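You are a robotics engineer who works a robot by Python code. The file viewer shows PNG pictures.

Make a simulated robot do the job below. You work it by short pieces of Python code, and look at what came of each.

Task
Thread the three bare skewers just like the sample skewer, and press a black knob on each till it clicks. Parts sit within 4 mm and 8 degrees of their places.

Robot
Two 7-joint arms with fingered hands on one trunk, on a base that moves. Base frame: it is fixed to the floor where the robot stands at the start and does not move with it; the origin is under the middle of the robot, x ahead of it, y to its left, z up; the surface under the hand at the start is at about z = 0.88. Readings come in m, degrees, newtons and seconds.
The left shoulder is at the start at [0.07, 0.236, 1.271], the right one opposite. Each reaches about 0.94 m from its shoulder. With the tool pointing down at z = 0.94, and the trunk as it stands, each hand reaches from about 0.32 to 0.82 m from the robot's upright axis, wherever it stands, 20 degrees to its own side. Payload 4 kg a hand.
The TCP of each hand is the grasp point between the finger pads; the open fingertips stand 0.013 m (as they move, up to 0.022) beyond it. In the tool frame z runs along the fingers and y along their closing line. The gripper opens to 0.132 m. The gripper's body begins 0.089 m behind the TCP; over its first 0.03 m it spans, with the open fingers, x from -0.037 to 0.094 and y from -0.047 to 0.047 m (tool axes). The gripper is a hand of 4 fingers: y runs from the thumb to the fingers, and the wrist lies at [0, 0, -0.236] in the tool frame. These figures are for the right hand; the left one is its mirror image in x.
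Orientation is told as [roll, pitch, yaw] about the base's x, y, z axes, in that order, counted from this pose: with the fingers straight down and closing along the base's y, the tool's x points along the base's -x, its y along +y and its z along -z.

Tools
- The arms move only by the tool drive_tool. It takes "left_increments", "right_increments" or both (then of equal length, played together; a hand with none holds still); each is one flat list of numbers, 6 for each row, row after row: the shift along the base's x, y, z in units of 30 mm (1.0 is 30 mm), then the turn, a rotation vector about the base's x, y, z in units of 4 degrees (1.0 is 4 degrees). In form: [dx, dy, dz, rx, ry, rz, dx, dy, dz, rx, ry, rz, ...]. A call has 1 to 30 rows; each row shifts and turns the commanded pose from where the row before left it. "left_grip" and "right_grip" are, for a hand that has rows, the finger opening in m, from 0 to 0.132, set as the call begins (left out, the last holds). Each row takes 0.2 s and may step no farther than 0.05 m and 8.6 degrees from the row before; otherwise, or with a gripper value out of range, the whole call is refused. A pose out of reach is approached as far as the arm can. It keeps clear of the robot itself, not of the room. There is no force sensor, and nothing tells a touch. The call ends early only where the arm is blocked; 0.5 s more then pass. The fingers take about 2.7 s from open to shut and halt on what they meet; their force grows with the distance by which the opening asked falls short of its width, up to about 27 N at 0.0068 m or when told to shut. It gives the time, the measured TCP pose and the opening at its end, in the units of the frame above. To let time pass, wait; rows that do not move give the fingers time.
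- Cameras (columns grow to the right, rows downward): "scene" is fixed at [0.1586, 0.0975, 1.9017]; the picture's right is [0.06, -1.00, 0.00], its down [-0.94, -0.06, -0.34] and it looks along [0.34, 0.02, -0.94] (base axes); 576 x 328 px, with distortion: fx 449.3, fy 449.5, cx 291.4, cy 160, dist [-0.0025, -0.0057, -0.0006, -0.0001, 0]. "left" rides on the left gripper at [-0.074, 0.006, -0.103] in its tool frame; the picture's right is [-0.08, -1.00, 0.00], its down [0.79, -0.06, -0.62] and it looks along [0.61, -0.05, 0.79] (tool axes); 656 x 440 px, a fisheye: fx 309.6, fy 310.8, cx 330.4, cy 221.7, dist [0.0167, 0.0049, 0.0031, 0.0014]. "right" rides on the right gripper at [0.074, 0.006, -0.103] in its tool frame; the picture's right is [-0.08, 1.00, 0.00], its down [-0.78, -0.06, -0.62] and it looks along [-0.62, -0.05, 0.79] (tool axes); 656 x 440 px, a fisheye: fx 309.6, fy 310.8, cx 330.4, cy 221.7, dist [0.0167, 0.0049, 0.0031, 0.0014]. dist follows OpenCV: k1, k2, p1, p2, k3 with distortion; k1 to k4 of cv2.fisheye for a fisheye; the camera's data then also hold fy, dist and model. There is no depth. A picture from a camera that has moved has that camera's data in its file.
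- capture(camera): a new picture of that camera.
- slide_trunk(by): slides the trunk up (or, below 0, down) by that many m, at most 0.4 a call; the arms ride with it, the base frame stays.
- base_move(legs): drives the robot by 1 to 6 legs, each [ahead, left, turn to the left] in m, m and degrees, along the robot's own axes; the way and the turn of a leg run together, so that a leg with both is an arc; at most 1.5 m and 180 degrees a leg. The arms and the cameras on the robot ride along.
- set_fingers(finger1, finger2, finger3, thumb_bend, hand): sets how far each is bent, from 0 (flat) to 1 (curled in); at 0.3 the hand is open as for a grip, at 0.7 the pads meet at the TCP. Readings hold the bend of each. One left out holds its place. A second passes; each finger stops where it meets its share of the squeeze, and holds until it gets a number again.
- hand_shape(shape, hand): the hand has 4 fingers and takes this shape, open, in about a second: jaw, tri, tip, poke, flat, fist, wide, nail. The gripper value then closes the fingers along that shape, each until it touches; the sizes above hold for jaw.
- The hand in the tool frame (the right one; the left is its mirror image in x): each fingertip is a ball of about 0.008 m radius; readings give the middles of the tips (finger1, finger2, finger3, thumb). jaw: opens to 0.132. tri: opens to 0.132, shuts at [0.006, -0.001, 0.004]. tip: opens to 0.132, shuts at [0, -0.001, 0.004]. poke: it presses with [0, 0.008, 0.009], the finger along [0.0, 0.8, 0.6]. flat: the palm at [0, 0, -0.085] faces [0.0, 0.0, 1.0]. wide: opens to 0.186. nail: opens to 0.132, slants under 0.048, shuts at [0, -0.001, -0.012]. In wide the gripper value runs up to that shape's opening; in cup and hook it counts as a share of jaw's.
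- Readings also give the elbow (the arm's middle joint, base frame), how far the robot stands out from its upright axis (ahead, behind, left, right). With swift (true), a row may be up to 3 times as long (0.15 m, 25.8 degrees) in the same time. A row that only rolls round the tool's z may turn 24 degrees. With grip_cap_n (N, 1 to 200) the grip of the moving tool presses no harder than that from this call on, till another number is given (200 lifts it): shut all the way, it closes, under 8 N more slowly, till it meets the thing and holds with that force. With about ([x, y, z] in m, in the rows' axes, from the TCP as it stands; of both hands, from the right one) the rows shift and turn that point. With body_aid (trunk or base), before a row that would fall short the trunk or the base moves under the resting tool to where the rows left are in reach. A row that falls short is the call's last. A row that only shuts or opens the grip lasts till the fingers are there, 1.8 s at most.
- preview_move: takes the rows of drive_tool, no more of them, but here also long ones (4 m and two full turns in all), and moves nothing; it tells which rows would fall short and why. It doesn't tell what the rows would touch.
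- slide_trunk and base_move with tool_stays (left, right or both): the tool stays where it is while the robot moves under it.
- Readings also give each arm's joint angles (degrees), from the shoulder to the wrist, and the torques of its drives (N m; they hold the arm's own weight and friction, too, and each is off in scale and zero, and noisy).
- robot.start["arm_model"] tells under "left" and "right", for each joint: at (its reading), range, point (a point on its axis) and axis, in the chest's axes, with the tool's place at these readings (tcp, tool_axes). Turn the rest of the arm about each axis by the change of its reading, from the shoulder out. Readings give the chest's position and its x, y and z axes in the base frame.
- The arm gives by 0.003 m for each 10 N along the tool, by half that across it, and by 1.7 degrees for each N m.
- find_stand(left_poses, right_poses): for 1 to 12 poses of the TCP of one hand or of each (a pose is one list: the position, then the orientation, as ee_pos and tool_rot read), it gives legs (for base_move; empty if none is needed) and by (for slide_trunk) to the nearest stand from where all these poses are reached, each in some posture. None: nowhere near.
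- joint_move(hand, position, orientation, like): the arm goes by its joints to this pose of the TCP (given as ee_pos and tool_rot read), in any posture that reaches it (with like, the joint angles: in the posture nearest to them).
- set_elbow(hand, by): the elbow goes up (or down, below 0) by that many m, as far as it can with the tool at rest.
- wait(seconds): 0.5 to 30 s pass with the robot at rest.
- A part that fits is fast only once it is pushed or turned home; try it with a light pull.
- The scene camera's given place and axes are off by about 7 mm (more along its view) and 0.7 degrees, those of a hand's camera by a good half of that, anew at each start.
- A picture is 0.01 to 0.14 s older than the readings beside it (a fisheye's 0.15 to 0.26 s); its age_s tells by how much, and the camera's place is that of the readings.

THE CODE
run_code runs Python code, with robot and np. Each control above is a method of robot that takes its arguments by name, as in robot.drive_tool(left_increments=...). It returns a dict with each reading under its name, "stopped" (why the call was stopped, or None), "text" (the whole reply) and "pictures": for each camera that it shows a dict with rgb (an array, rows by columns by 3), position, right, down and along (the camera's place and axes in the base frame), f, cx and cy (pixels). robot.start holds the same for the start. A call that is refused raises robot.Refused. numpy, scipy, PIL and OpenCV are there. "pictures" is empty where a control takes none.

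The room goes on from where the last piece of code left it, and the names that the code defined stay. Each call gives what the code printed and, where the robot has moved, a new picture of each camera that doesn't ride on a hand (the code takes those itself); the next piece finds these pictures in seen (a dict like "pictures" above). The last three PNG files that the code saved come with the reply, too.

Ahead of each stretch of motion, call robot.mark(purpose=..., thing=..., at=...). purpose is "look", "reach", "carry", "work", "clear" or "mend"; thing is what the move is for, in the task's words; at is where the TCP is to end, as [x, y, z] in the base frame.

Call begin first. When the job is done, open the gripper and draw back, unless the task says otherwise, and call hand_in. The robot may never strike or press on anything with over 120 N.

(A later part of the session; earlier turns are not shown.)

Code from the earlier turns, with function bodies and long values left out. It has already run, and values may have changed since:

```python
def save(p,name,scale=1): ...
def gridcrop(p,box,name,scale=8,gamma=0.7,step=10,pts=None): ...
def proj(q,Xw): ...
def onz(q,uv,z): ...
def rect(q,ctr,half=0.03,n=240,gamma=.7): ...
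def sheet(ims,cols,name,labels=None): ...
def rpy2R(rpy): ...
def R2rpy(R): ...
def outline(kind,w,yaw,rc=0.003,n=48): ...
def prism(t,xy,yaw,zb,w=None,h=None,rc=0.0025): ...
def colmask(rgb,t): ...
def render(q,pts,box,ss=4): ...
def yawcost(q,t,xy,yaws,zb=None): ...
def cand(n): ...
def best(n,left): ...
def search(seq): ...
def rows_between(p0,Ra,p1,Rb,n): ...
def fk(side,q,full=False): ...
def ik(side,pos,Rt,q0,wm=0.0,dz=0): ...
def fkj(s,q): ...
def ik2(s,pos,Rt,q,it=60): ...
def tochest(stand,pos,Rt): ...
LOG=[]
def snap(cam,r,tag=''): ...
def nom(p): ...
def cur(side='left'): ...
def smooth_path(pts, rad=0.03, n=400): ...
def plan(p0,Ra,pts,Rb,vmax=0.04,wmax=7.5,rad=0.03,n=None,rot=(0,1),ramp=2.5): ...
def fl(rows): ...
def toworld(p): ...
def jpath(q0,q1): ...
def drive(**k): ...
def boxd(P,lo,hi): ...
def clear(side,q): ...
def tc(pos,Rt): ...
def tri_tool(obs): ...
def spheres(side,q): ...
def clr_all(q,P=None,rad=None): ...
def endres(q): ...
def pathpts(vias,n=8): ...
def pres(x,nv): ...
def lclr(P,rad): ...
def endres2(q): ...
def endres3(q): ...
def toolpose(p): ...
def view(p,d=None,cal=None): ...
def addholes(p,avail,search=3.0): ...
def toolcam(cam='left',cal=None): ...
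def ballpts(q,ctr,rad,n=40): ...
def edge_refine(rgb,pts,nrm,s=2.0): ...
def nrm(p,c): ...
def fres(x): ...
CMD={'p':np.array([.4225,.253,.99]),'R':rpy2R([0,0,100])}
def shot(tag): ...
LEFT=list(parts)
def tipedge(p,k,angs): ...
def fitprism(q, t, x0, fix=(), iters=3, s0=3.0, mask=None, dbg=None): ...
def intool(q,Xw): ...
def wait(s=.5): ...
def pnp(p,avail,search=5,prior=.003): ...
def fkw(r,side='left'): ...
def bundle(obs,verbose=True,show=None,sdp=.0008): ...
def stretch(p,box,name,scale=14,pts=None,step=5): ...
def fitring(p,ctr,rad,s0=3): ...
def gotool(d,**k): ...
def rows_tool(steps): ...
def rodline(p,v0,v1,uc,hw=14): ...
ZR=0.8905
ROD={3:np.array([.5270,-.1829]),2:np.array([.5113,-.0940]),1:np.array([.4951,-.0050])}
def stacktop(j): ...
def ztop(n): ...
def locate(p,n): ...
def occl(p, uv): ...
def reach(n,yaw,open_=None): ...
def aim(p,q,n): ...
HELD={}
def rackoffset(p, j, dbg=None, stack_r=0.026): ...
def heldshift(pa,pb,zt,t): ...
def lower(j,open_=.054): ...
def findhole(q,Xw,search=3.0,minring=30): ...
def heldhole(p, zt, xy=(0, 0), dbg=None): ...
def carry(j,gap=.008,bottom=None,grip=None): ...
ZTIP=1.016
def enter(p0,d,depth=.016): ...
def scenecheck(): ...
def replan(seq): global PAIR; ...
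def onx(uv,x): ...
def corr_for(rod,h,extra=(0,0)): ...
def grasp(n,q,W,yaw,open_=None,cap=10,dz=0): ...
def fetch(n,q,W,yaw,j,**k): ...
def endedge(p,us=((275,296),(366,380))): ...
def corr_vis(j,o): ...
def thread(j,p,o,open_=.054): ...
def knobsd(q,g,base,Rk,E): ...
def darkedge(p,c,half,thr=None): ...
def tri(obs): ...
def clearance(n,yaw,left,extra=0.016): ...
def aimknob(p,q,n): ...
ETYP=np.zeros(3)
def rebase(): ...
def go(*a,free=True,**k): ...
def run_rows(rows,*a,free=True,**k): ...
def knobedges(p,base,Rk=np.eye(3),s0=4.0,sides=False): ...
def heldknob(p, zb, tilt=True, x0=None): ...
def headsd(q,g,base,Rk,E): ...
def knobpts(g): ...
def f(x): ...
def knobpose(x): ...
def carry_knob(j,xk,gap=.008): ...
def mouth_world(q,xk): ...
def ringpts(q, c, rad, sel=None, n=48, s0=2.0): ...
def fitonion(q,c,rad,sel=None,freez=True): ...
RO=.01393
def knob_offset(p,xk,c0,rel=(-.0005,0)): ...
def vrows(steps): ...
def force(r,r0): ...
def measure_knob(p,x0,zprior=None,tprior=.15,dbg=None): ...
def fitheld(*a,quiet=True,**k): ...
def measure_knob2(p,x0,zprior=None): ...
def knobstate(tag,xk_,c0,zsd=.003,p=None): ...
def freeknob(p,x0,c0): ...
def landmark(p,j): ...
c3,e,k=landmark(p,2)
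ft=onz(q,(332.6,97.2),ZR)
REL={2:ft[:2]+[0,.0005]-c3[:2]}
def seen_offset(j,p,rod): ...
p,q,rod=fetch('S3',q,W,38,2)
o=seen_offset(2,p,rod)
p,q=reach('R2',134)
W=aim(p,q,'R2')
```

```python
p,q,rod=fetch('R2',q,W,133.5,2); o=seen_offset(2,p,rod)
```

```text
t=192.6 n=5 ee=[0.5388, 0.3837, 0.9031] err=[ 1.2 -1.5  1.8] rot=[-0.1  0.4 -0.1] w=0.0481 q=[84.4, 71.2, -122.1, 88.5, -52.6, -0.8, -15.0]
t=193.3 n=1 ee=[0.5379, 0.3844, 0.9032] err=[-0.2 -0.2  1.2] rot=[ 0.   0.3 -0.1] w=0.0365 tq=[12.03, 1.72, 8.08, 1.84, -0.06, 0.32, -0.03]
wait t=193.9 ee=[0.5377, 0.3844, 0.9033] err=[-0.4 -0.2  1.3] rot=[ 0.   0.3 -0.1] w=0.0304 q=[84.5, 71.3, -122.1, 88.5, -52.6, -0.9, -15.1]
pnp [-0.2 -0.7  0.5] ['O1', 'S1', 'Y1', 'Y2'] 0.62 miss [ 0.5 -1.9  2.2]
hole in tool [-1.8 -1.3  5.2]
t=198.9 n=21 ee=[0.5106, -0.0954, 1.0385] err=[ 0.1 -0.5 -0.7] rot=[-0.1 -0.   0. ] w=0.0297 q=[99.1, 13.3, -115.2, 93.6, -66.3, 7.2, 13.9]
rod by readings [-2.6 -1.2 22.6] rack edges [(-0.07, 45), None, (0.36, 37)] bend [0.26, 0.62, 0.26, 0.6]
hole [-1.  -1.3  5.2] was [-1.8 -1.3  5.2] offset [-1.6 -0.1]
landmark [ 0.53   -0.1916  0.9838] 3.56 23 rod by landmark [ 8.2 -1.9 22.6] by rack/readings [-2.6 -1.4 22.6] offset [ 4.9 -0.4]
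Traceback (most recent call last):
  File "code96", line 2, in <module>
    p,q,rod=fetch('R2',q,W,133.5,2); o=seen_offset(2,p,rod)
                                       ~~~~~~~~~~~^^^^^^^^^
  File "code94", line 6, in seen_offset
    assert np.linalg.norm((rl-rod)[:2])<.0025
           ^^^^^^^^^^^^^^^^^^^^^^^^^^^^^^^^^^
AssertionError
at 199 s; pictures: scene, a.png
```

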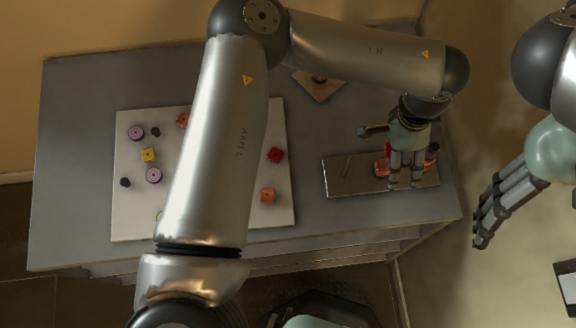

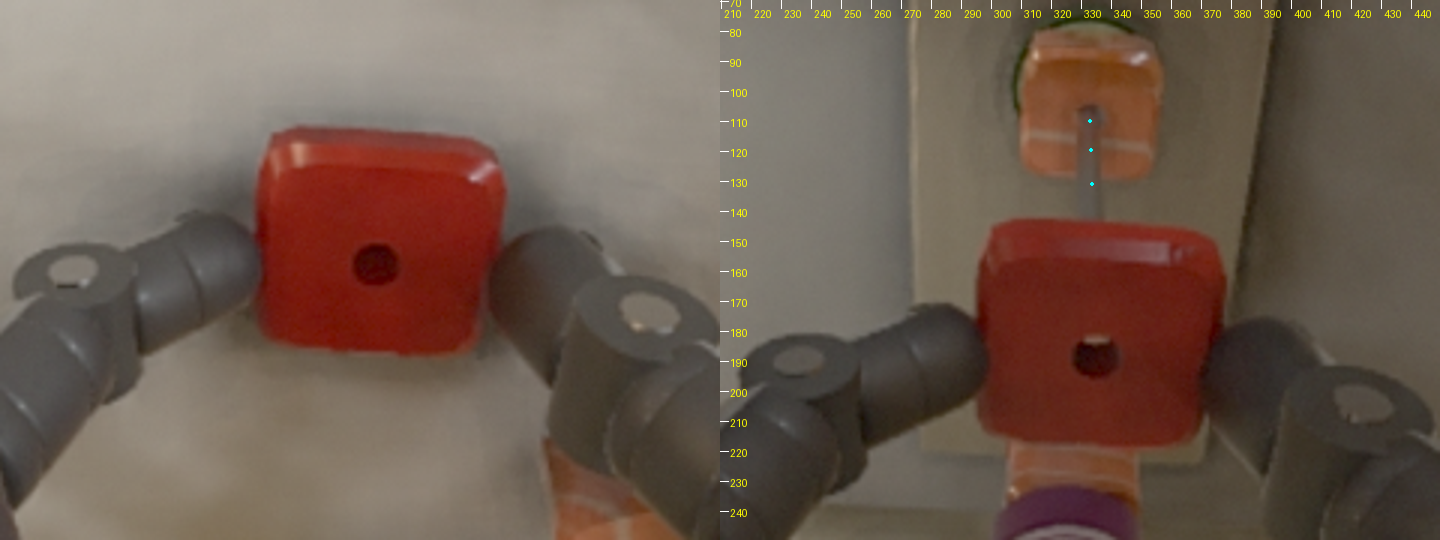

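```python
def landmark(p,j):
    q=view(p); res=[]
    for dy in (0,.0015,-.0015,.003,-.003):
        c0=np.r_[ROD[j+1]+[.0003,.001+dy],.9932]; u0=proj(q,c0)[0]
        sel=lambda a:a[1]>240 and not(abs(a[0]-u0[0])<17 and a[1]>u0[1])
        try: c,_,e,k=fitonion(q,c0,RO,sel=sel)
        except Exception: continue
        res.append((e+abs(c[2]-.9932)*400-k*.03,c,e,k))
    return min(res,key=lambda a:a[0])[1:]
pg=[x for x in LOG if x['tag']=='gripR2'][0]; print(heldshift(pg,p,HELD['zt'],'R'))
HELD['h2']=HELD['h']+[.0002,0,0]; o=seen_offset(2,p,rod)
sheet([np.array(gridcrop(x,(280,130,390,230),None,6,.5,10)) for x in (pg,p)],2,'a.png')
```

```text
(array([0, 1]), 0.7351299524307251)
landmark [ 0.5272 -0.1804  0.9919] 0.74 32 rod by landmark [-3.3 -1.  22.5] by rack/readings [-2.6 -1.4 22.6] offset [-1.4  0.1]
at 199 s; pictures: a.png
```

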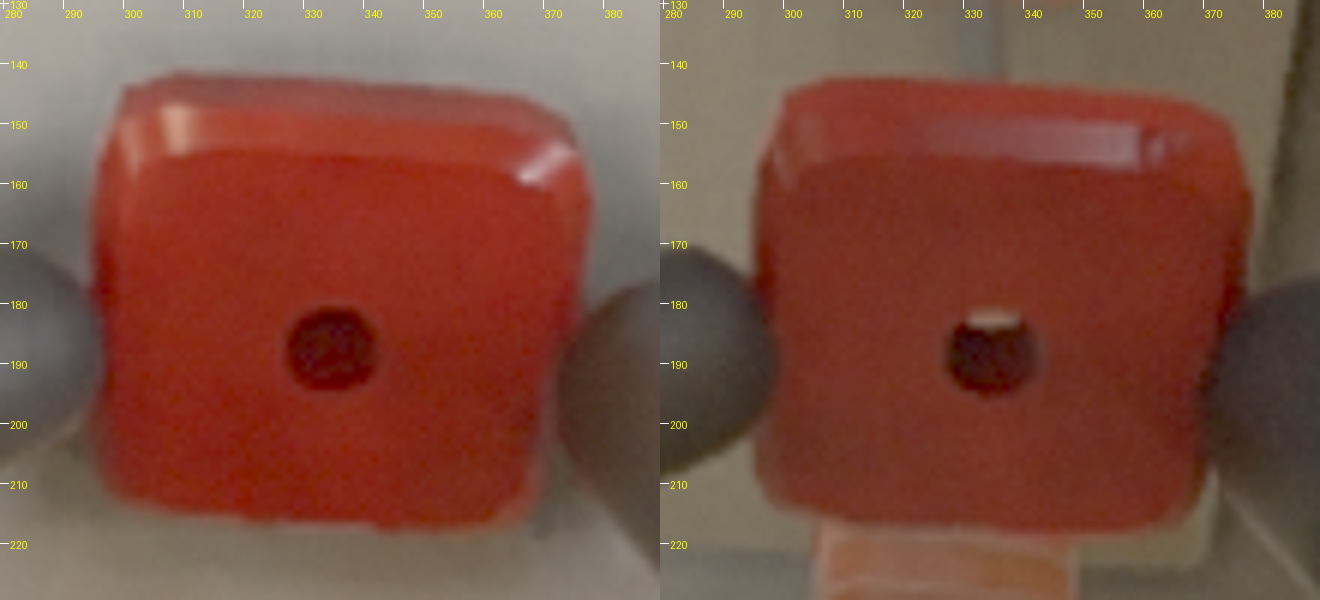

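```python
p2=thread(2,p,(-.0013,.0001),open_=.048)
p,q=reach('Y1',117); W=aim(p,q,'Y1'); save(p,'b.png',1.5)
```

```text
seen [-1.3  0.1] by command [-0.4 -0. ] correction [-0.9  0.1]
t=200.2 n=6 ee=[0.5096, -0.0929, 1.022] err=[-0.7  1.3 -0.9] rot=[-0.2  0.1 -0. ] w=0.0298 tq=[19.93, 0.07, 9.72, 0.36, -0.23, 0.05, -0.02]
shift in hand px [0 0] 0.87
t=201.9 n=7 ee=[0.5097, -0.0954, 0.9467] err=[-0.8 -0.7  1. ] rot=[-0.1  0.1 -0. ] w=0.0298 q=[89.3, 10.5, -119.5, 85.6, -60.2, 1.3, 9.6]
t=203.4 n=1 ee=[0.5099, -0.0954, 0.947] err=[-0.3 -0.4  0.9] rot=[-0.1  0.1 -0. ] w=0.0477 tq=[19.89, -1.4, 10.3, 0.62, 0.11, 0.13, 0.01]
t=207.7 n=20 ee=[0.6137, 0.3281, 0.9348] err=[ 0.7 -0.5  0.8] rot=[ 0.2  0.  -0. ] w=0.0477 q=[90.6, 58.4, -124.9, 79.7, -56.0, 5.8, -25.8]
pnp [-0.2 -0.6  0.7] ['S1', 'S2', 'S6', 'Y1'] 0.29
Y1 seen [0.6131 0.3284 0.9058] moved [ 0.  -0.2  0. ] tool [-0.0007  0.0003  0.029 ]
yaw 27.0 27.0
at 208 s; pictures: scene, a.png, b.png
```

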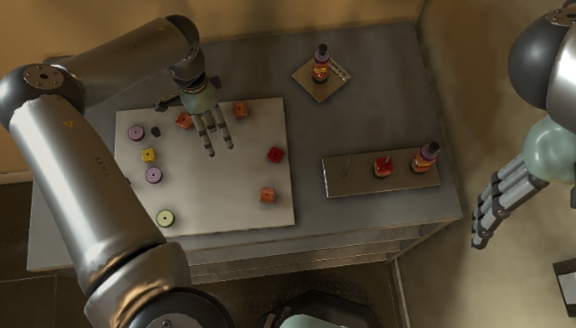

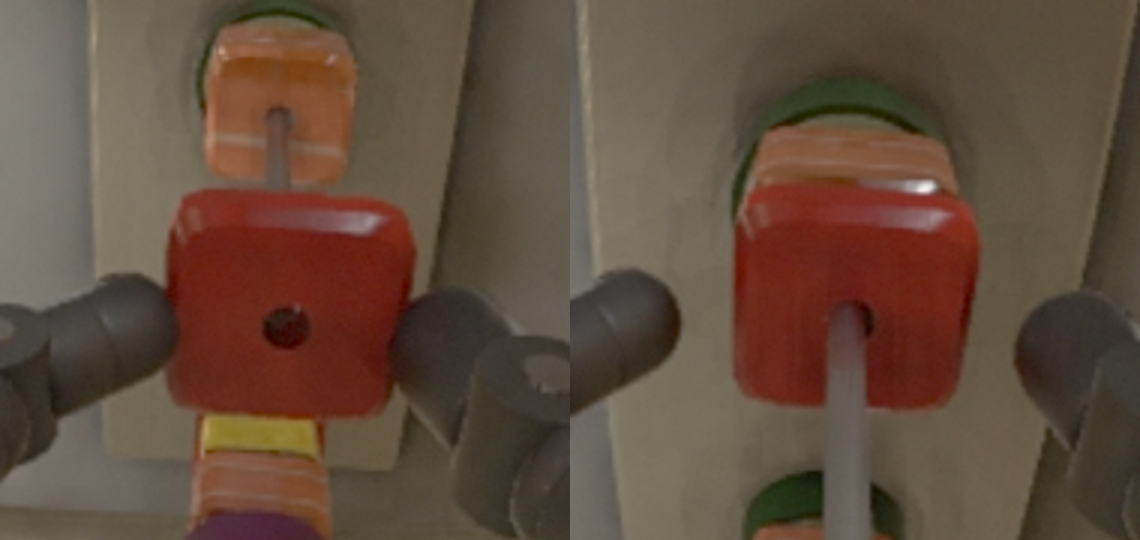

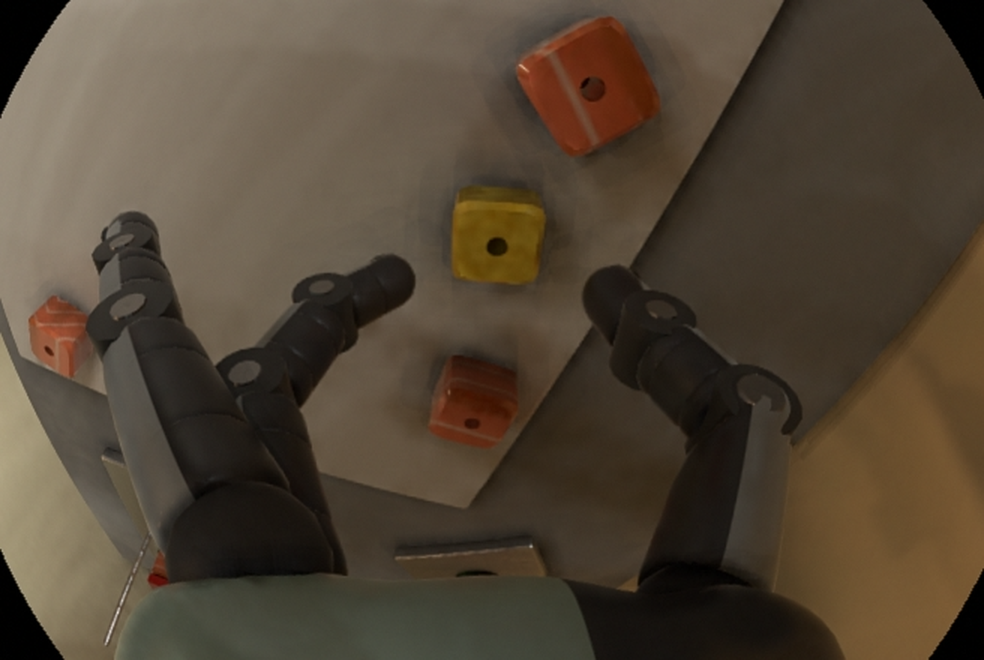

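```python
p,q,rod=fetch('Y1',q,W,116.5,2); o=seen_offset(2,p,rod)
```

```text
t=209.1 n=5 ee=[0.6125, 0.3285, 0.9019] err=[-0.   0.1 -1.4] rot=[-0.   0.2  0.2] w=0.0475 q=[85.9, 56.2, -124.8, 75.9, -52.2, 6.3, -26.7]
t=209.8 n=1 ee=[0.6143, 0.3275, 0.9017] err=[ 1.8 -0.9 -1. ] rot=[ 0.  -0.1  0. ] w=0.0366 tq=[16.33, 1.02, 8.08, 0.87, 0.09, 0.23, 0.02]
wait t=210.3 ee=[0.6145, 0.3275, 0.9022] err=[ 2.  -0.9 -0.5] rot=[ 0.1 -0.2  0.1] w=0.0241 q=[86.0, 56.3, -124.8, 76.1, -52.1, 6.0, -26.6]
pnp [-1.1  0.4  0.1] ['S1', 'S2'] 0.14 miss [ 0.5 -0.3 -0.5]
hole in tool [-0.7 -0.9 -3.2]
t=214.5 n=20 ee=[0.5099, -0.0939, 1.0382] err=[-0.8 -0.1 -0.6] rot=[-0.1  0.1 -0. ] w=0.026 q=[97.0, 14.4, -112.2, 93.1, -69.2, 5.6, 12.6]
rod by readings [-1.2 -0.7 22.7] rack edges [(1.05, 45), None, (-0.11, 36)] bend [0.27, 0.63, 0.26, 0.62]
hole [-0.4 -0.7 -3.2] was [-0.7 -0.9 -3.2] offset [-0.8  0.6]
landmark [ 0.5263 -0.1817  0.9931] 0.8 31 rod by landmark [-0.7  0.5 22.7] by rack/readings [-1.2 -0.2 22.7] offset [-0.5  1. ]
at 215 s; pictures: scene, a.png
```

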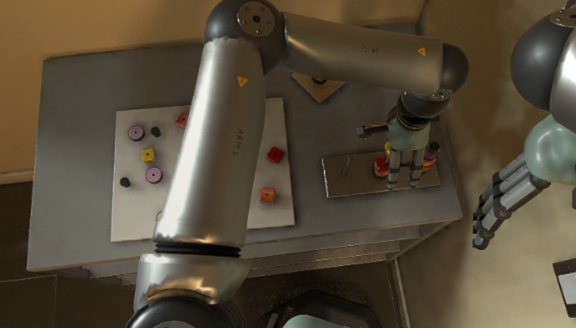

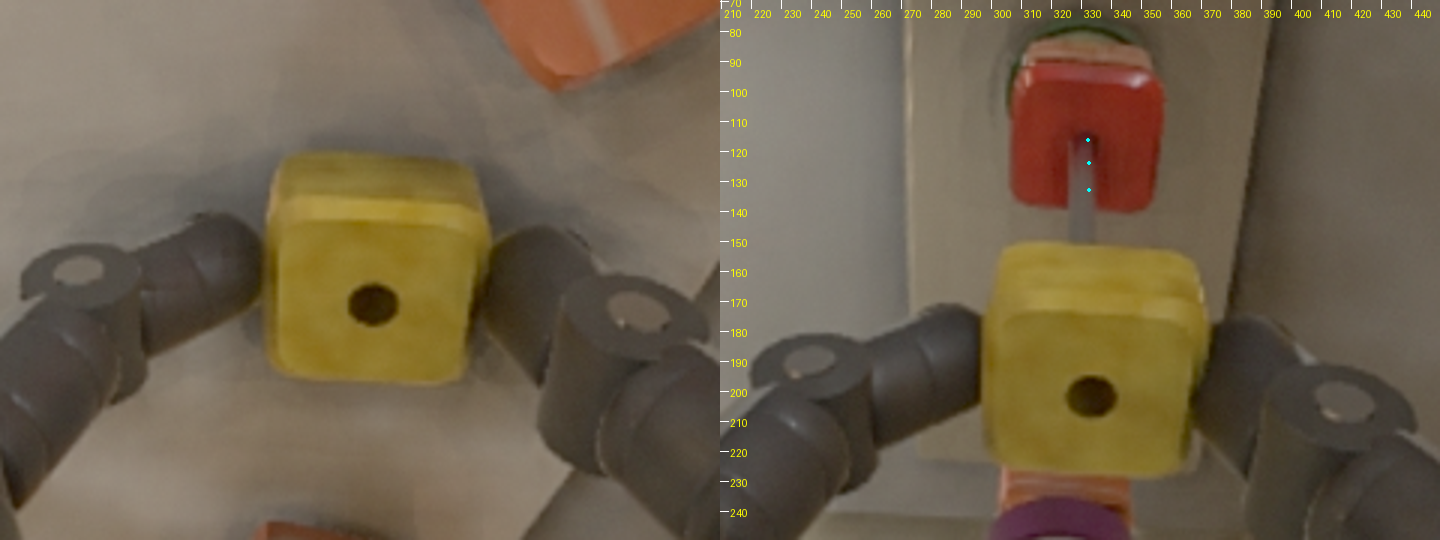

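```python
p2=thread(2,p,(-.0003,.0013),open_=.048)
p,q=reach('S2',100); W=aim(p,q,'S2'); save(p,'b.png',1.5)
```

```text
seen [-0.3  1.3] by command [-0.3 -0.5] correction [-0.3  0.6]
t=215.8 n=6 ee=[0.5117, -0.0926, 1.0225] err=[ 1.9  1.  -0. ] rot=[-0.1  0.1 -0. ] w=0.0259 tq=[20.77, 0.57, 10.7, 0.77, 0.15, -0.1, 0.07]
shift in hand px [0 0] 0.92
t=217.5 n=7 ee=[0.5101, -0.0945, 0.9553] err=[-0.7 -1.1  0. ] rot=[-0.1  0.1 -0. ] w=0.0259 q=[88.9, 11.7, -117.0, 86.3, -62.7, 0.5, 9.1]
t=219.2 n=1 ee=[0.5101, -0.0943, 0.9555] err=[-0.4 -0.4  0.2] rot=[-0.1  0.1 -0. ] w=0.0475 tq=[20.57, -1.15, 10.38, 0.43, 0.06, 0.09, 0.1]
t=223.9 n=18 ee=[0.6452, 0.2544, 0.9343] err=[ 0.3 -0.6  0.3] rot=[-0.1  0.1 -0. ] w=0.0479 q=[89.6, 47.9, -124.0, 74.8, -56.4, 8.2, -36.3]
pnp [-2.  -0.2 -0.5] ['S2', 'S6'] 0.09
S2 seen [0.6449 0.2549 0.9119] moved [ 0. -0.  0.] tool [ 0.0006 -0.0013  0.0222]
yaw 9.0 10.0
at 224 s; pictures: scene, a.png, b.png
```

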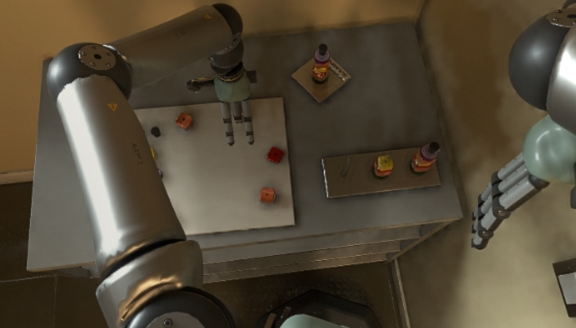

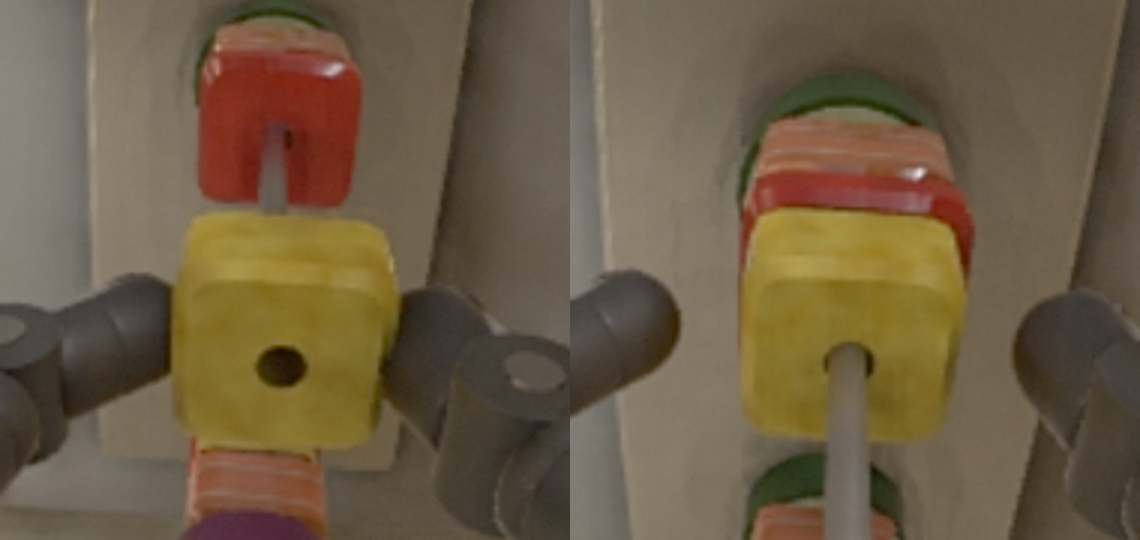

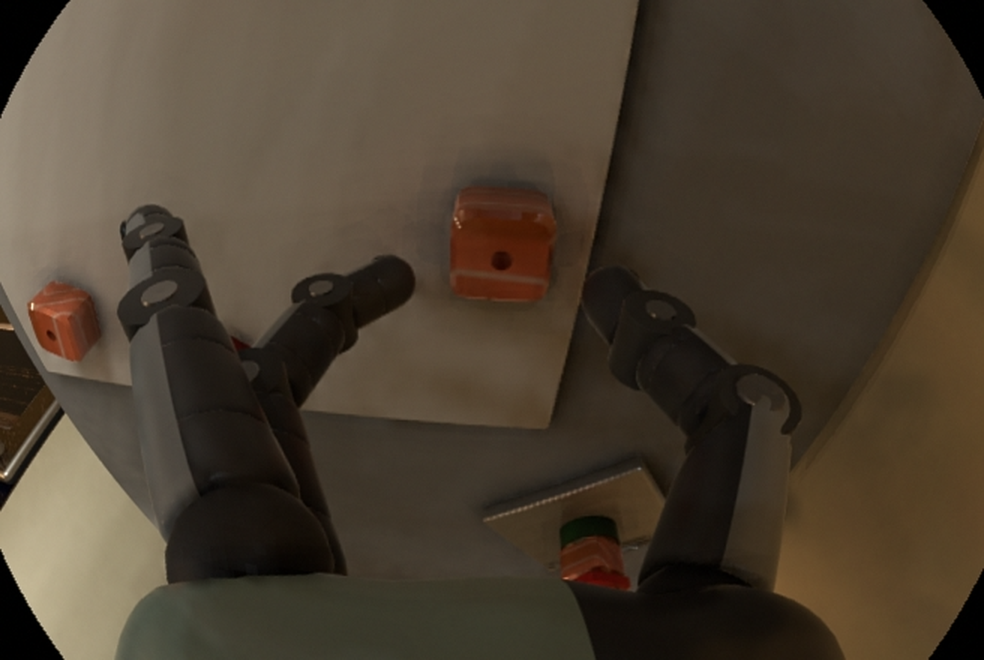

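```python
def corr_vis(j,o):
    h=HELD['h2']; oc=(CMD['R'].T@(np.r_[ROD[j],0]-CMD['p']-ETYP))[:2]-h[:2]; d=.75*np.array(o)+.25*oc; print('seen',(np.array(o)*1000).round(1),'by command',(oc*1000).round(1),'correction',(d*1000).round(1)); return d
p,q,rod=fetch('S2',q,W,99,2); o=seen_offset(2,p,rod)
```

```text
t=225.2 n=4 ee=[0.6437, 0.2546, 0.9048] err=[-1.1 -0.1 -0.6] rot=[-0.2  0.2 -0.3] w=0.0479 q=[85.8, 45.8, -124.2, 71.1, -53.4, 8.6, -38.2]
t=226.9 n=1 ee=[0.6437, 0.2548, 0.9047] err=[-0.7  0.1 -0.5] rot=[-0.2  0.2 -0.2] w=0.029 tq=[19.38, 0.31, 8.94, -0.14, 0.16, 0.03, 0.0]
wait t=227.4 ee=[0.6437, 0.2547, 0.9047] err=[-0.7  0.  -0.5] rot=[-0.2  0.2 -0.2] w=0.0291 q=[85.8, 45.9, -124.2, 71.1, -53.3, 8.6, -38.2]
pnp [0.  0.  0.6] [] 0 miss [-0.3  0.7  0. ]
hole in tool [ 0.4 -0.4 -6.7]
t=231.9 n=19 ee=[0.5121, -0.0927, 1.0401] err=[ 1.  -0.1 -1.2] rot=[ 0.1  0.1 -0.2] w=0.029 q=[98.0, 14.2, -113.1, 93.5, -68.5, 6.3, 12.8]
rod by readings [ 0.9  0.5 25.4] rack edges [(0.16, 46), None, (0.47, 34)] bend [0.18, 0.62, 0.25, 0.61]
hole [ 0.5 -0.3 -6.7] was [ 0.4 -0.4 -6.7] offset [0.4 0.7]
landmark [ 0.527  -0.1801  0.9926] 0.74 31 rod by landmark [-0.1  0.9 25.4] by rack/readings [ 0.9  0.4 25.4] offset [-0.2  1. ]
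at 232 s; pictures: scene, a.png
```

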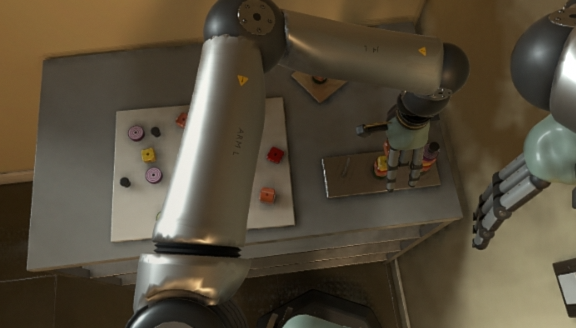

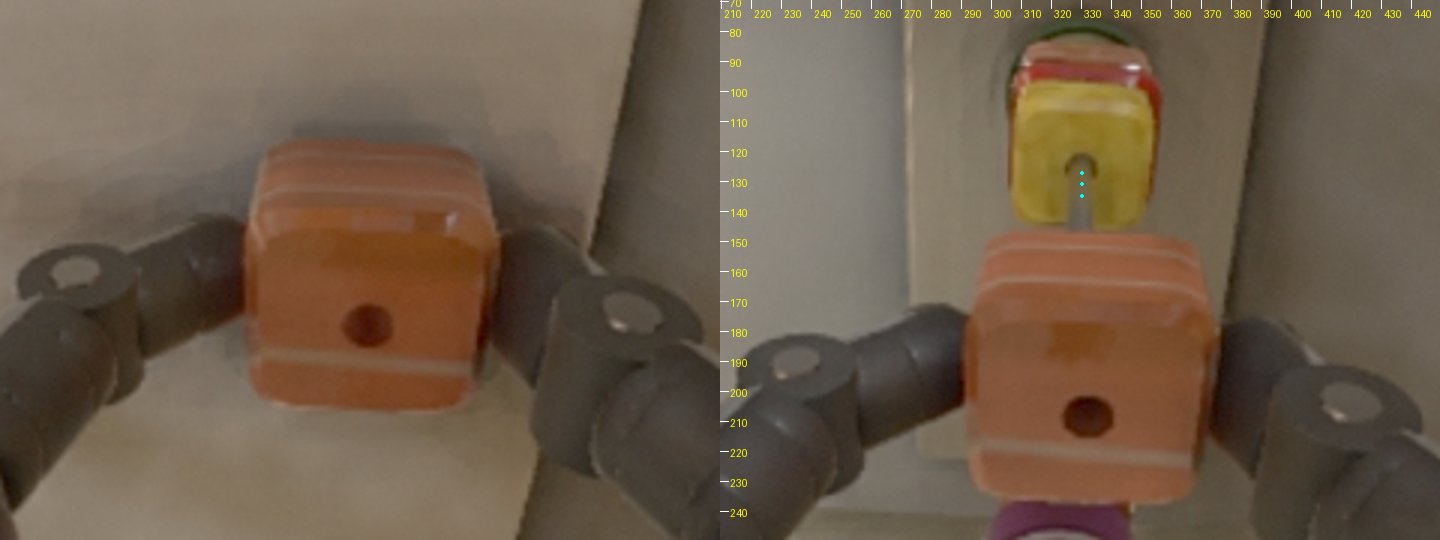

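```python
p2=thread(2,p,(-.0004,.0011),open_=.05)
p,q=reach('O3',62.5); W=aim(p,q,'O3'); save(p,'b.png',1.5)
```

```text
seen [-0.4  1.1] by command [-0.2  0.4] correction [-0.4  0.9]
t=233.3 n=6 ee=[0.5113, -0.0911, 1.0252] err=[0.8 1.4 0.4] rot=[ 0.1  0.1 -0.2] w=0.029 tq=[19.88, -0.29, 10.5, -0.27, 0.15, 0.1, 0.01]
shift in hand px [0 0] 0.85
t=234.8 n=6 ee=[0.5102, -0.0924, 0.9756] err=[-0.9  0.1 -0.2] rot=[ 0.2  0.1 -0.2] w=0.0286 q=[91.3, 12.5, -116.2, 88.6, -64.2, 1.7, 10.3]
t=236.5 n=1 ee=[0.5102, -0.0924, 0.9761] err=[-0.5  0.   0.4] rot=[ 0.1  0.1 -0.2] w=0.0495 tq=[20.71, -1.11, 10.54, 0.59, 0.09, 0.06, -0.01]
t=241.5 n=21 ee=[0.4668, 0.4402, 0.9333] err=[ 0.3 -0.9 -0.7] rot=[0.  0.  0.1] w=0.0495 q=[97.2, 88.4, -130.1, 100.0, -57.4, -5.4, -93.4]
pnp [-0.8  1.9 -0.2] ['O3', 'S1', 'Y2'] 0.1
O3 seen [0.4666 0.441  0.8998] moved [ 0. -0.  0.] tool [ 0.0002 -0.0005  0.0344]
at 242 s; pictures: scene, a.png, b.png
```

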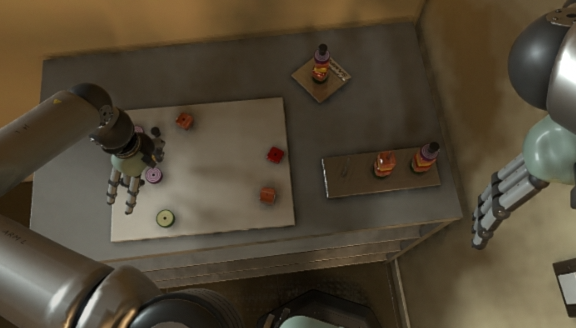

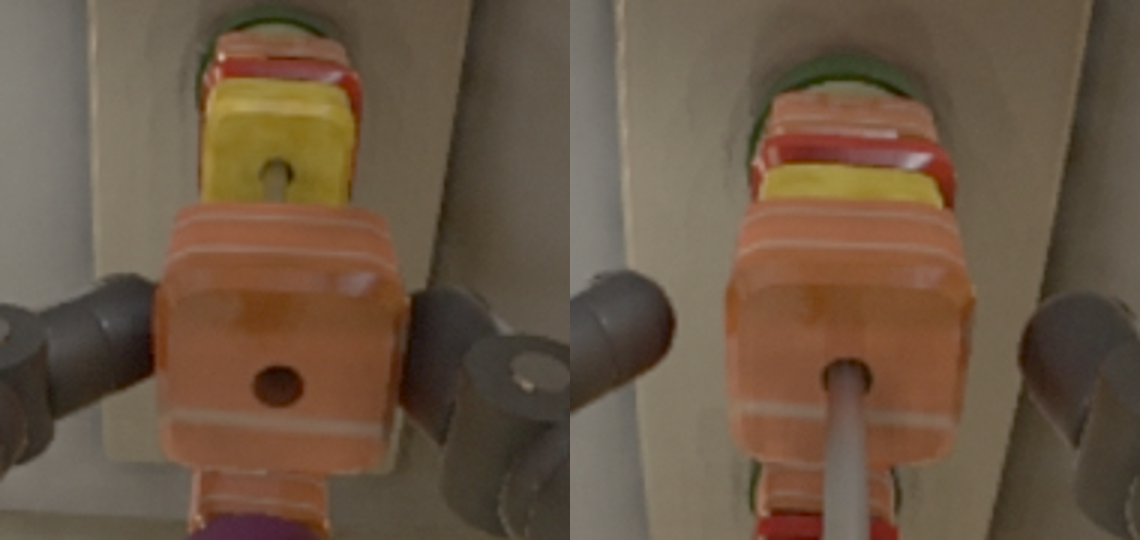

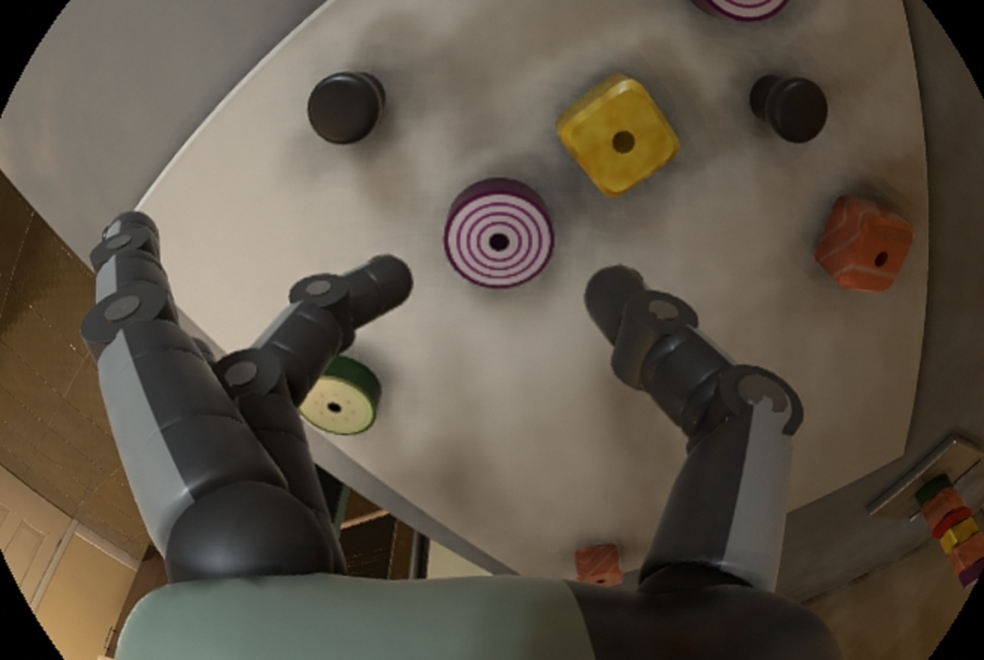

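```python
p,q,rod=fetch('O3',q,W,62.5,2); o=seen_offset(2,p,rod); print(o)
```

```text
t=243.0 n=5 ee=[0.4661, 0.4403, 0.9024] err=[-0.2 -0.8  1.1] rot=[0.  0.  0.1] w=0.0501 q=[87.1, 84.8, -126.8, 96.6, -50.4, -4.6, -93.1]
t=243.7 n=1 ee=[0.4683, 0.441, 0.9018] err=[2.1 0.2 0.1] rot=[-0.  -0.2 -0. ] w=0.0403 tq=[6.67, 1.54, 7.2, 1.52, -0.28, -0.08, -0.09]
wait t=244.2 ee=[0.4685, 0.4408, 0.9022] err=[2.3 0.  0.5] rot=[-0.  -0.3 -0. ] w=0.0305 q=[87.1, 84.9, -126.7, 96.6, -50.2, -4.7, -93.2]
pnp [-0.8 -0.8  0.2] ['S1', 'Y2'] 0.06 miss [ 1.2 -1.6  1.5]
hole in tool [-1.  -0.8  2.8]
t=249.7 n=23 ee=[0.5118, -0.0925, 1.0376] err=[ 0.9  1.5 -1.2] rot=[-0.2  0.3 -0.2] w=0.0303 q=[96.7, 14.7, -111.6, 93.3, -69.6, 5.4, 12.1]
rod by readings [ 0.2 -0.2 21.6] rack edges [(0.03, 45), None, (0.33, 37)] bend [0.26, 0.61, 0.15, 0.61]
hole [-0.6 -0.4  2.8] was [-1.  -0.8  2.8] offset [0.8 0.1]
landmark [ 0.5272 -0.1807  0.992 ] 0.62 31 rod by landmark [-0.2  0.  21.6] by rack/readings [ 0.2 -0.4 21.6] offset [0.6 0.3]
[0.0006 0.0003]
at 250 s; pictures: scene, a.png
```

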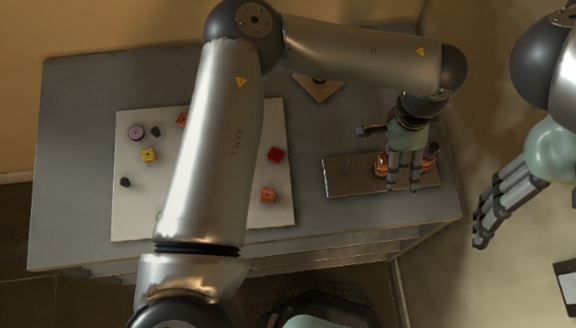

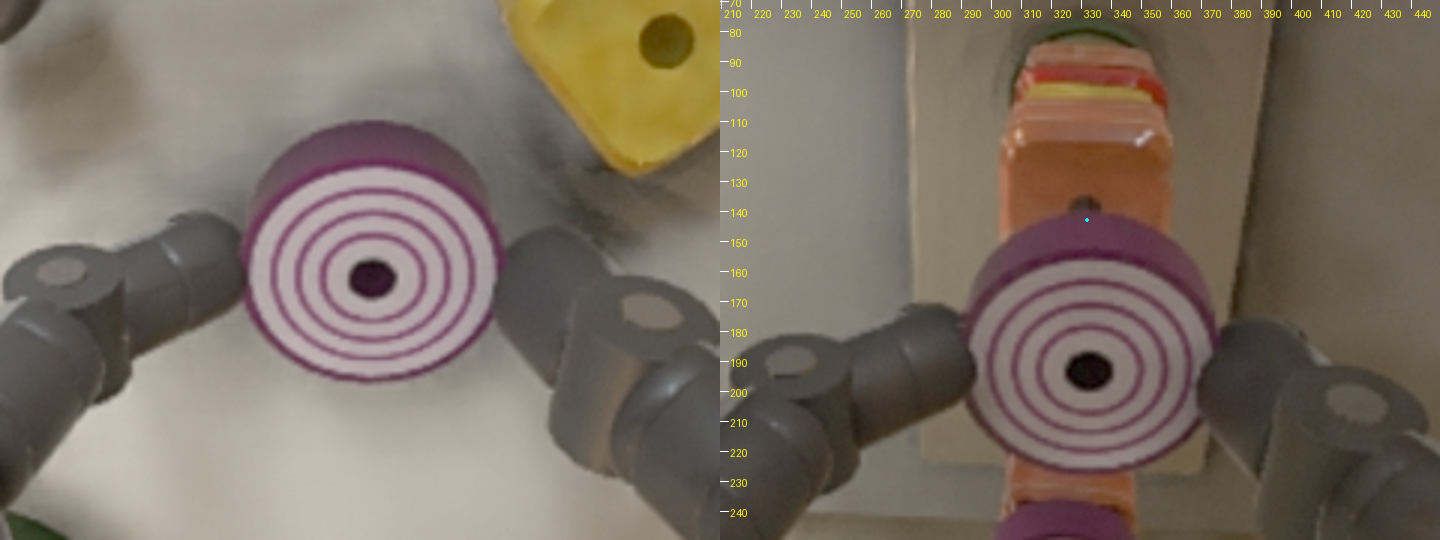

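```python
p2=thread(2,p,o,open_=.05)
import inspect
```

```text
seen [0.6 0.3] by command [0.1 0.1] correction [0.4 0.2]
t=251.0 n=6 ee=[0.5113, -0.0937, 1.0205] err=[ 0.2  0.2 -1.8] rot=[-0.1  0.3 -0.2] w=0.0306 tq=[20.74, -0.37, 10.95, 0.28, 0.2, -0.05, 0.05]
shift in hand px [0 0] 0.94
t=252.3 n=2 ee=[0.5104, -0.0949, 0.9984] err=[-0.8 -1.4  1.1] rot=[-0.   0.1  0.1] w=0.0306 q=[93.5, 13.2, -114.7, 90.5, -66.0, 3.0, 11.4]
t=253.9 n=1 ee=[0.5103, -0.0954, 0.9984] err=[-0.6 -1.3  0.7] rot=[-0.1  0.1 -0. ] w=0.0494 tq=[20.57, -0.02, 10.82, 0.1, 0.23, 0.08, 0.05]
at 254 s; pictures: scene, a.png
```

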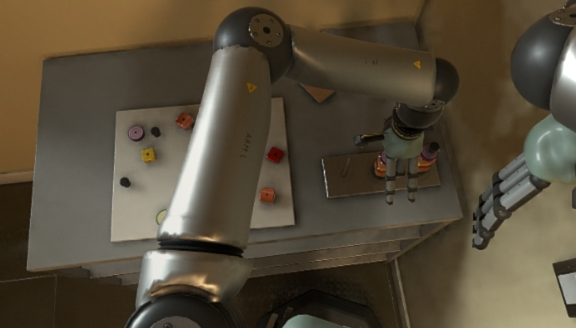

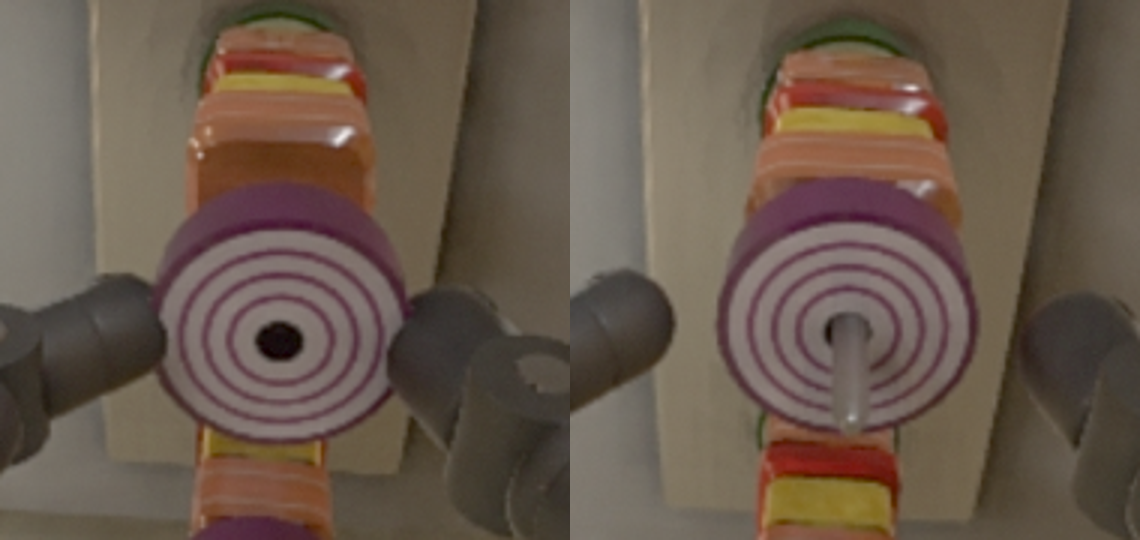

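```python
q2=view(p2)
c,_,e,k=fitonion(q2,np.r_[ROD[2],.9932],RO,sel=lambda a: not(abs(a[0]-335)<10 and a[1]>182))
print(c,e,k)
cl,e,k=landmark(p2,2); print('landmark',cl,e,k,'rod by REL',cl[:2]+REL[2],'minus onion',(cl[:2]+REL[2]-c[:2])*1000)
pts=proj(q2,[c+[0,0,z] for z in (0,.010,.020,.022,.024)]); print(pts)
stretch(p2,(310,172,360,236),'b.png',14,pts)
P_on2=p2; C_on2=c
```

```text
[ 0.5111 -0.0937  0.9929] 0.31 43
landmark [ 0.5274 -0.1814  0.9928] 0.49 34 rod by REL [ 0.5114 -0.0933] minus onion [0.2856 0.4107]
[[332.219  190.2971]
 [332.324  203.7292]
 [332.4408 219.0524]
 [332.4657 222.3731]
 [332.4911 225.7859]]
at 254 s; pictures: b.png
```

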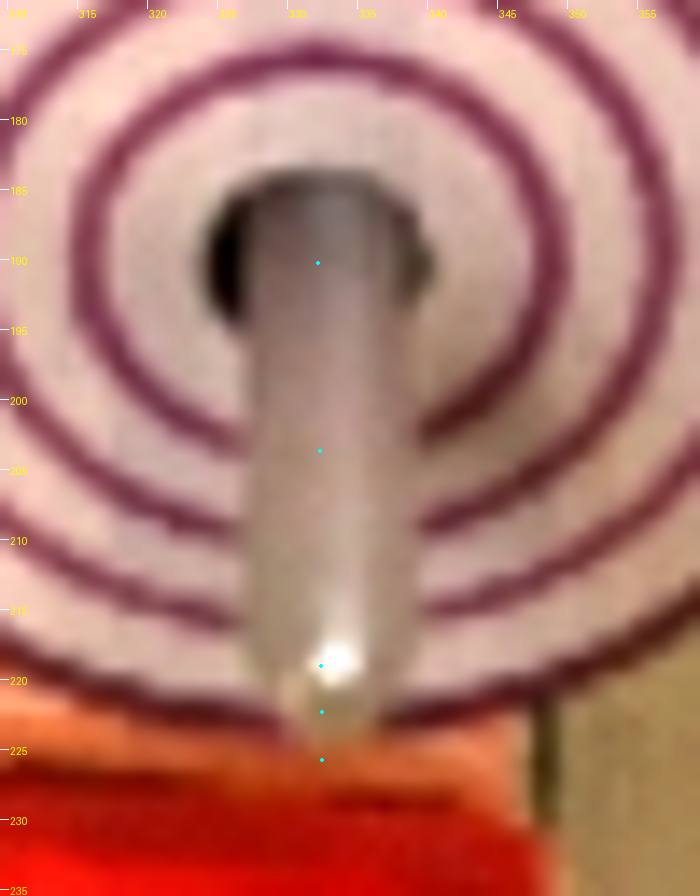

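```python
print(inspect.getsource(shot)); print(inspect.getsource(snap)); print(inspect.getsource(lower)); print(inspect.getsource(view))
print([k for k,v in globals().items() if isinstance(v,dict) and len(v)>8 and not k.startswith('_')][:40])
print(proj(q2,[c+[0,0,.022],c+[0,-.001,.022],c+[.001,0,.022]]))
```

```text
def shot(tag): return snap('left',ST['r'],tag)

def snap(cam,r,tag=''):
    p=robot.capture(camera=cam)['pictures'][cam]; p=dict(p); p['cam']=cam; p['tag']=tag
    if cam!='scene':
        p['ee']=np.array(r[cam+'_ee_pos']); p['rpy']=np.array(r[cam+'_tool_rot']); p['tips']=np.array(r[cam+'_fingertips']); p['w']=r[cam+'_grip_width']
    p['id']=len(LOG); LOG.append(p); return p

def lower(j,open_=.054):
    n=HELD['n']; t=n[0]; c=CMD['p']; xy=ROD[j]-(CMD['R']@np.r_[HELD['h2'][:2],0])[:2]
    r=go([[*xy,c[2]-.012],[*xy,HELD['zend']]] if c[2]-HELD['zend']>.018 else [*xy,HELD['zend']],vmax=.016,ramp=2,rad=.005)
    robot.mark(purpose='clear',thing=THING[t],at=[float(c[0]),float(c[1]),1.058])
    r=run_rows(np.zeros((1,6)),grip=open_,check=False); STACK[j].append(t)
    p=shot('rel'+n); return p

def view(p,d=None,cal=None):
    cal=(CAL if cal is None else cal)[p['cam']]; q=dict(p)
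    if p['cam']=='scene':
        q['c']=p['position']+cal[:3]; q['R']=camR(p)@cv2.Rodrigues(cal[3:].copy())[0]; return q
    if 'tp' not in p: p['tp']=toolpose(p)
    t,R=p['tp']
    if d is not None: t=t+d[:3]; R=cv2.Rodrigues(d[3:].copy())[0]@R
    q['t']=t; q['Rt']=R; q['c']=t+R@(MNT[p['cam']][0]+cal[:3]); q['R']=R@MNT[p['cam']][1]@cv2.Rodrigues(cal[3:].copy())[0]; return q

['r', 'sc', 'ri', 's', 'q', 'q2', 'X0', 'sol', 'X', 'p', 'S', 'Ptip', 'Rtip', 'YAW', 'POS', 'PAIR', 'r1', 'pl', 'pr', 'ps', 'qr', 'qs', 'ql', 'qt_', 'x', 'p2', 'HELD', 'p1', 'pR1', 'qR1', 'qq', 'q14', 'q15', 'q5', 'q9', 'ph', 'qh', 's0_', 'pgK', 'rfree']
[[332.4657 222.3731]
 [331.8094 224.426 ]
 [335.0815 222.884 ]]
at 254 s; pictures: none, as the robot has not moved
```

```python
ims=[]
for i,j,c0 in ((44,3,[.5274,-.181,.9932]),(88,2,[.5111,-.0937,.9932])):
    p_=LOG[i]; q_=view(p_); u=proj(q_,np.array(c0))[0]
    best=[]
    for dx in (-.002,0,.002):
      for dy in (-.002,0,.002,.004):
        try:
            cc,_,e,k=fitonion(q_,np.array(c0)+[dx,dy,0],RO,sel=lambda a: not(abs(a[0]-333)<10 and a[1]>182)); best.append((e-.02*k,cc,e,k))
        except Exception: pass
    _,cc,e,k=min(best,key=lambda a:a[0]); pts=proj(q_,[cc+[0,0,z] for z in (0,.020,.022,.024)]); print(j,cc,e,k,pts.round(1).tolist())
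    u=pts[0].astype(int); ims.append(np.array(stretch(p_,(u[0]-22,u[1]-14,u[0]+22,u[1]+46),None,14,pts)))
sheet(ims,2,'b.png')
```

```text
3 [ 0.5265 -0.1816  0.9932] 0.29 43 [[333.0, 202.9], [333.3, 233.4], [333.3, 237.0], [333.4, 240.6]]
2 [ 0.5111 -0.0937  0.9929] 0.37 43 [[332.2, 190.3], [332.5, 219.1], [332.5, 222.4], [332.5, 225.8]]
at 254 s; pictures: b.png
```

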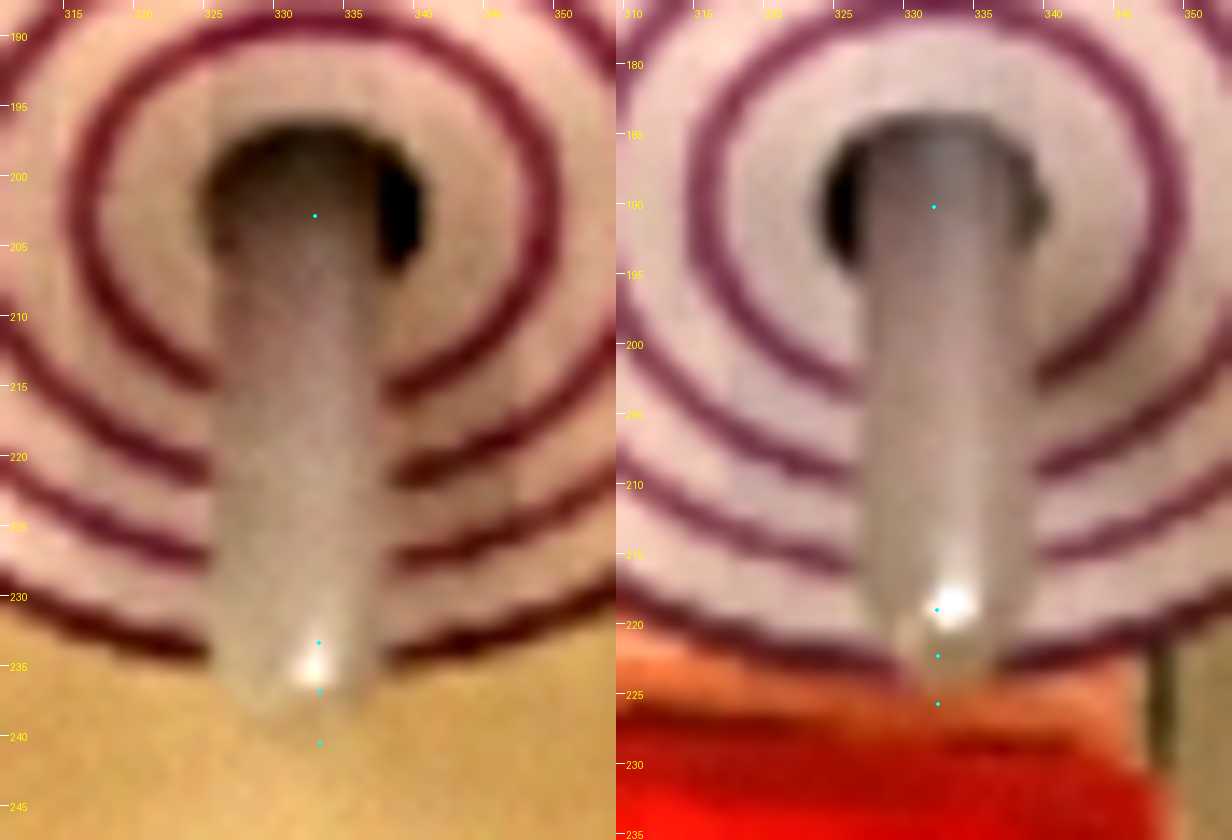

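```python
RELK={2:(.0004,.0001)}
def knobstate2(tag,xk_,j,zsd=.003,p=None,c0=None):
    p=p or shot(tag); x,E=measure_knob2(p,xk_,(xk_[2],zsd))
    o,c,m=knob_offset(p,x,np.r_[ROD[j],.9932] if c0 is None else c0,rel=RELK[j]); return p,x,c,m,E,o
print(CMD['p'],LEFT)
p,q=reach('K1',130,open_=.038); W=aimknob(p,q,'K1')
gridcrop(p,(210,40,450,280),'a.png',3,.6,10,proj(q,[W]))
```

```text
[ 0.5109 -0.0941  0.9977] ['K1', 'K3', 'O1', 'R3', 'S1', 'S6', 'Y2', 'Z3']
t=259.0 n=21 ee=[0.573, 0.4537, 0.9362] err=[-2.4  0.2  2.2] rot=[-0.2  0.1 -0.2] w=0.039 q=[90.9, 71.8, -125.9, 76.7, -55.6, 7.9, -28.7]
pnp [ 0.4  0.6 -0.5] ['O1', 'S1', 'Y2'] 0.12
K1 seen [0.5756 0.4535 0.9097] moved [0.1 0. ] fit 0.13 tool [ 0.0018 -0.0014  0.0254]
at 259 s; pictures: scene, a.png
```

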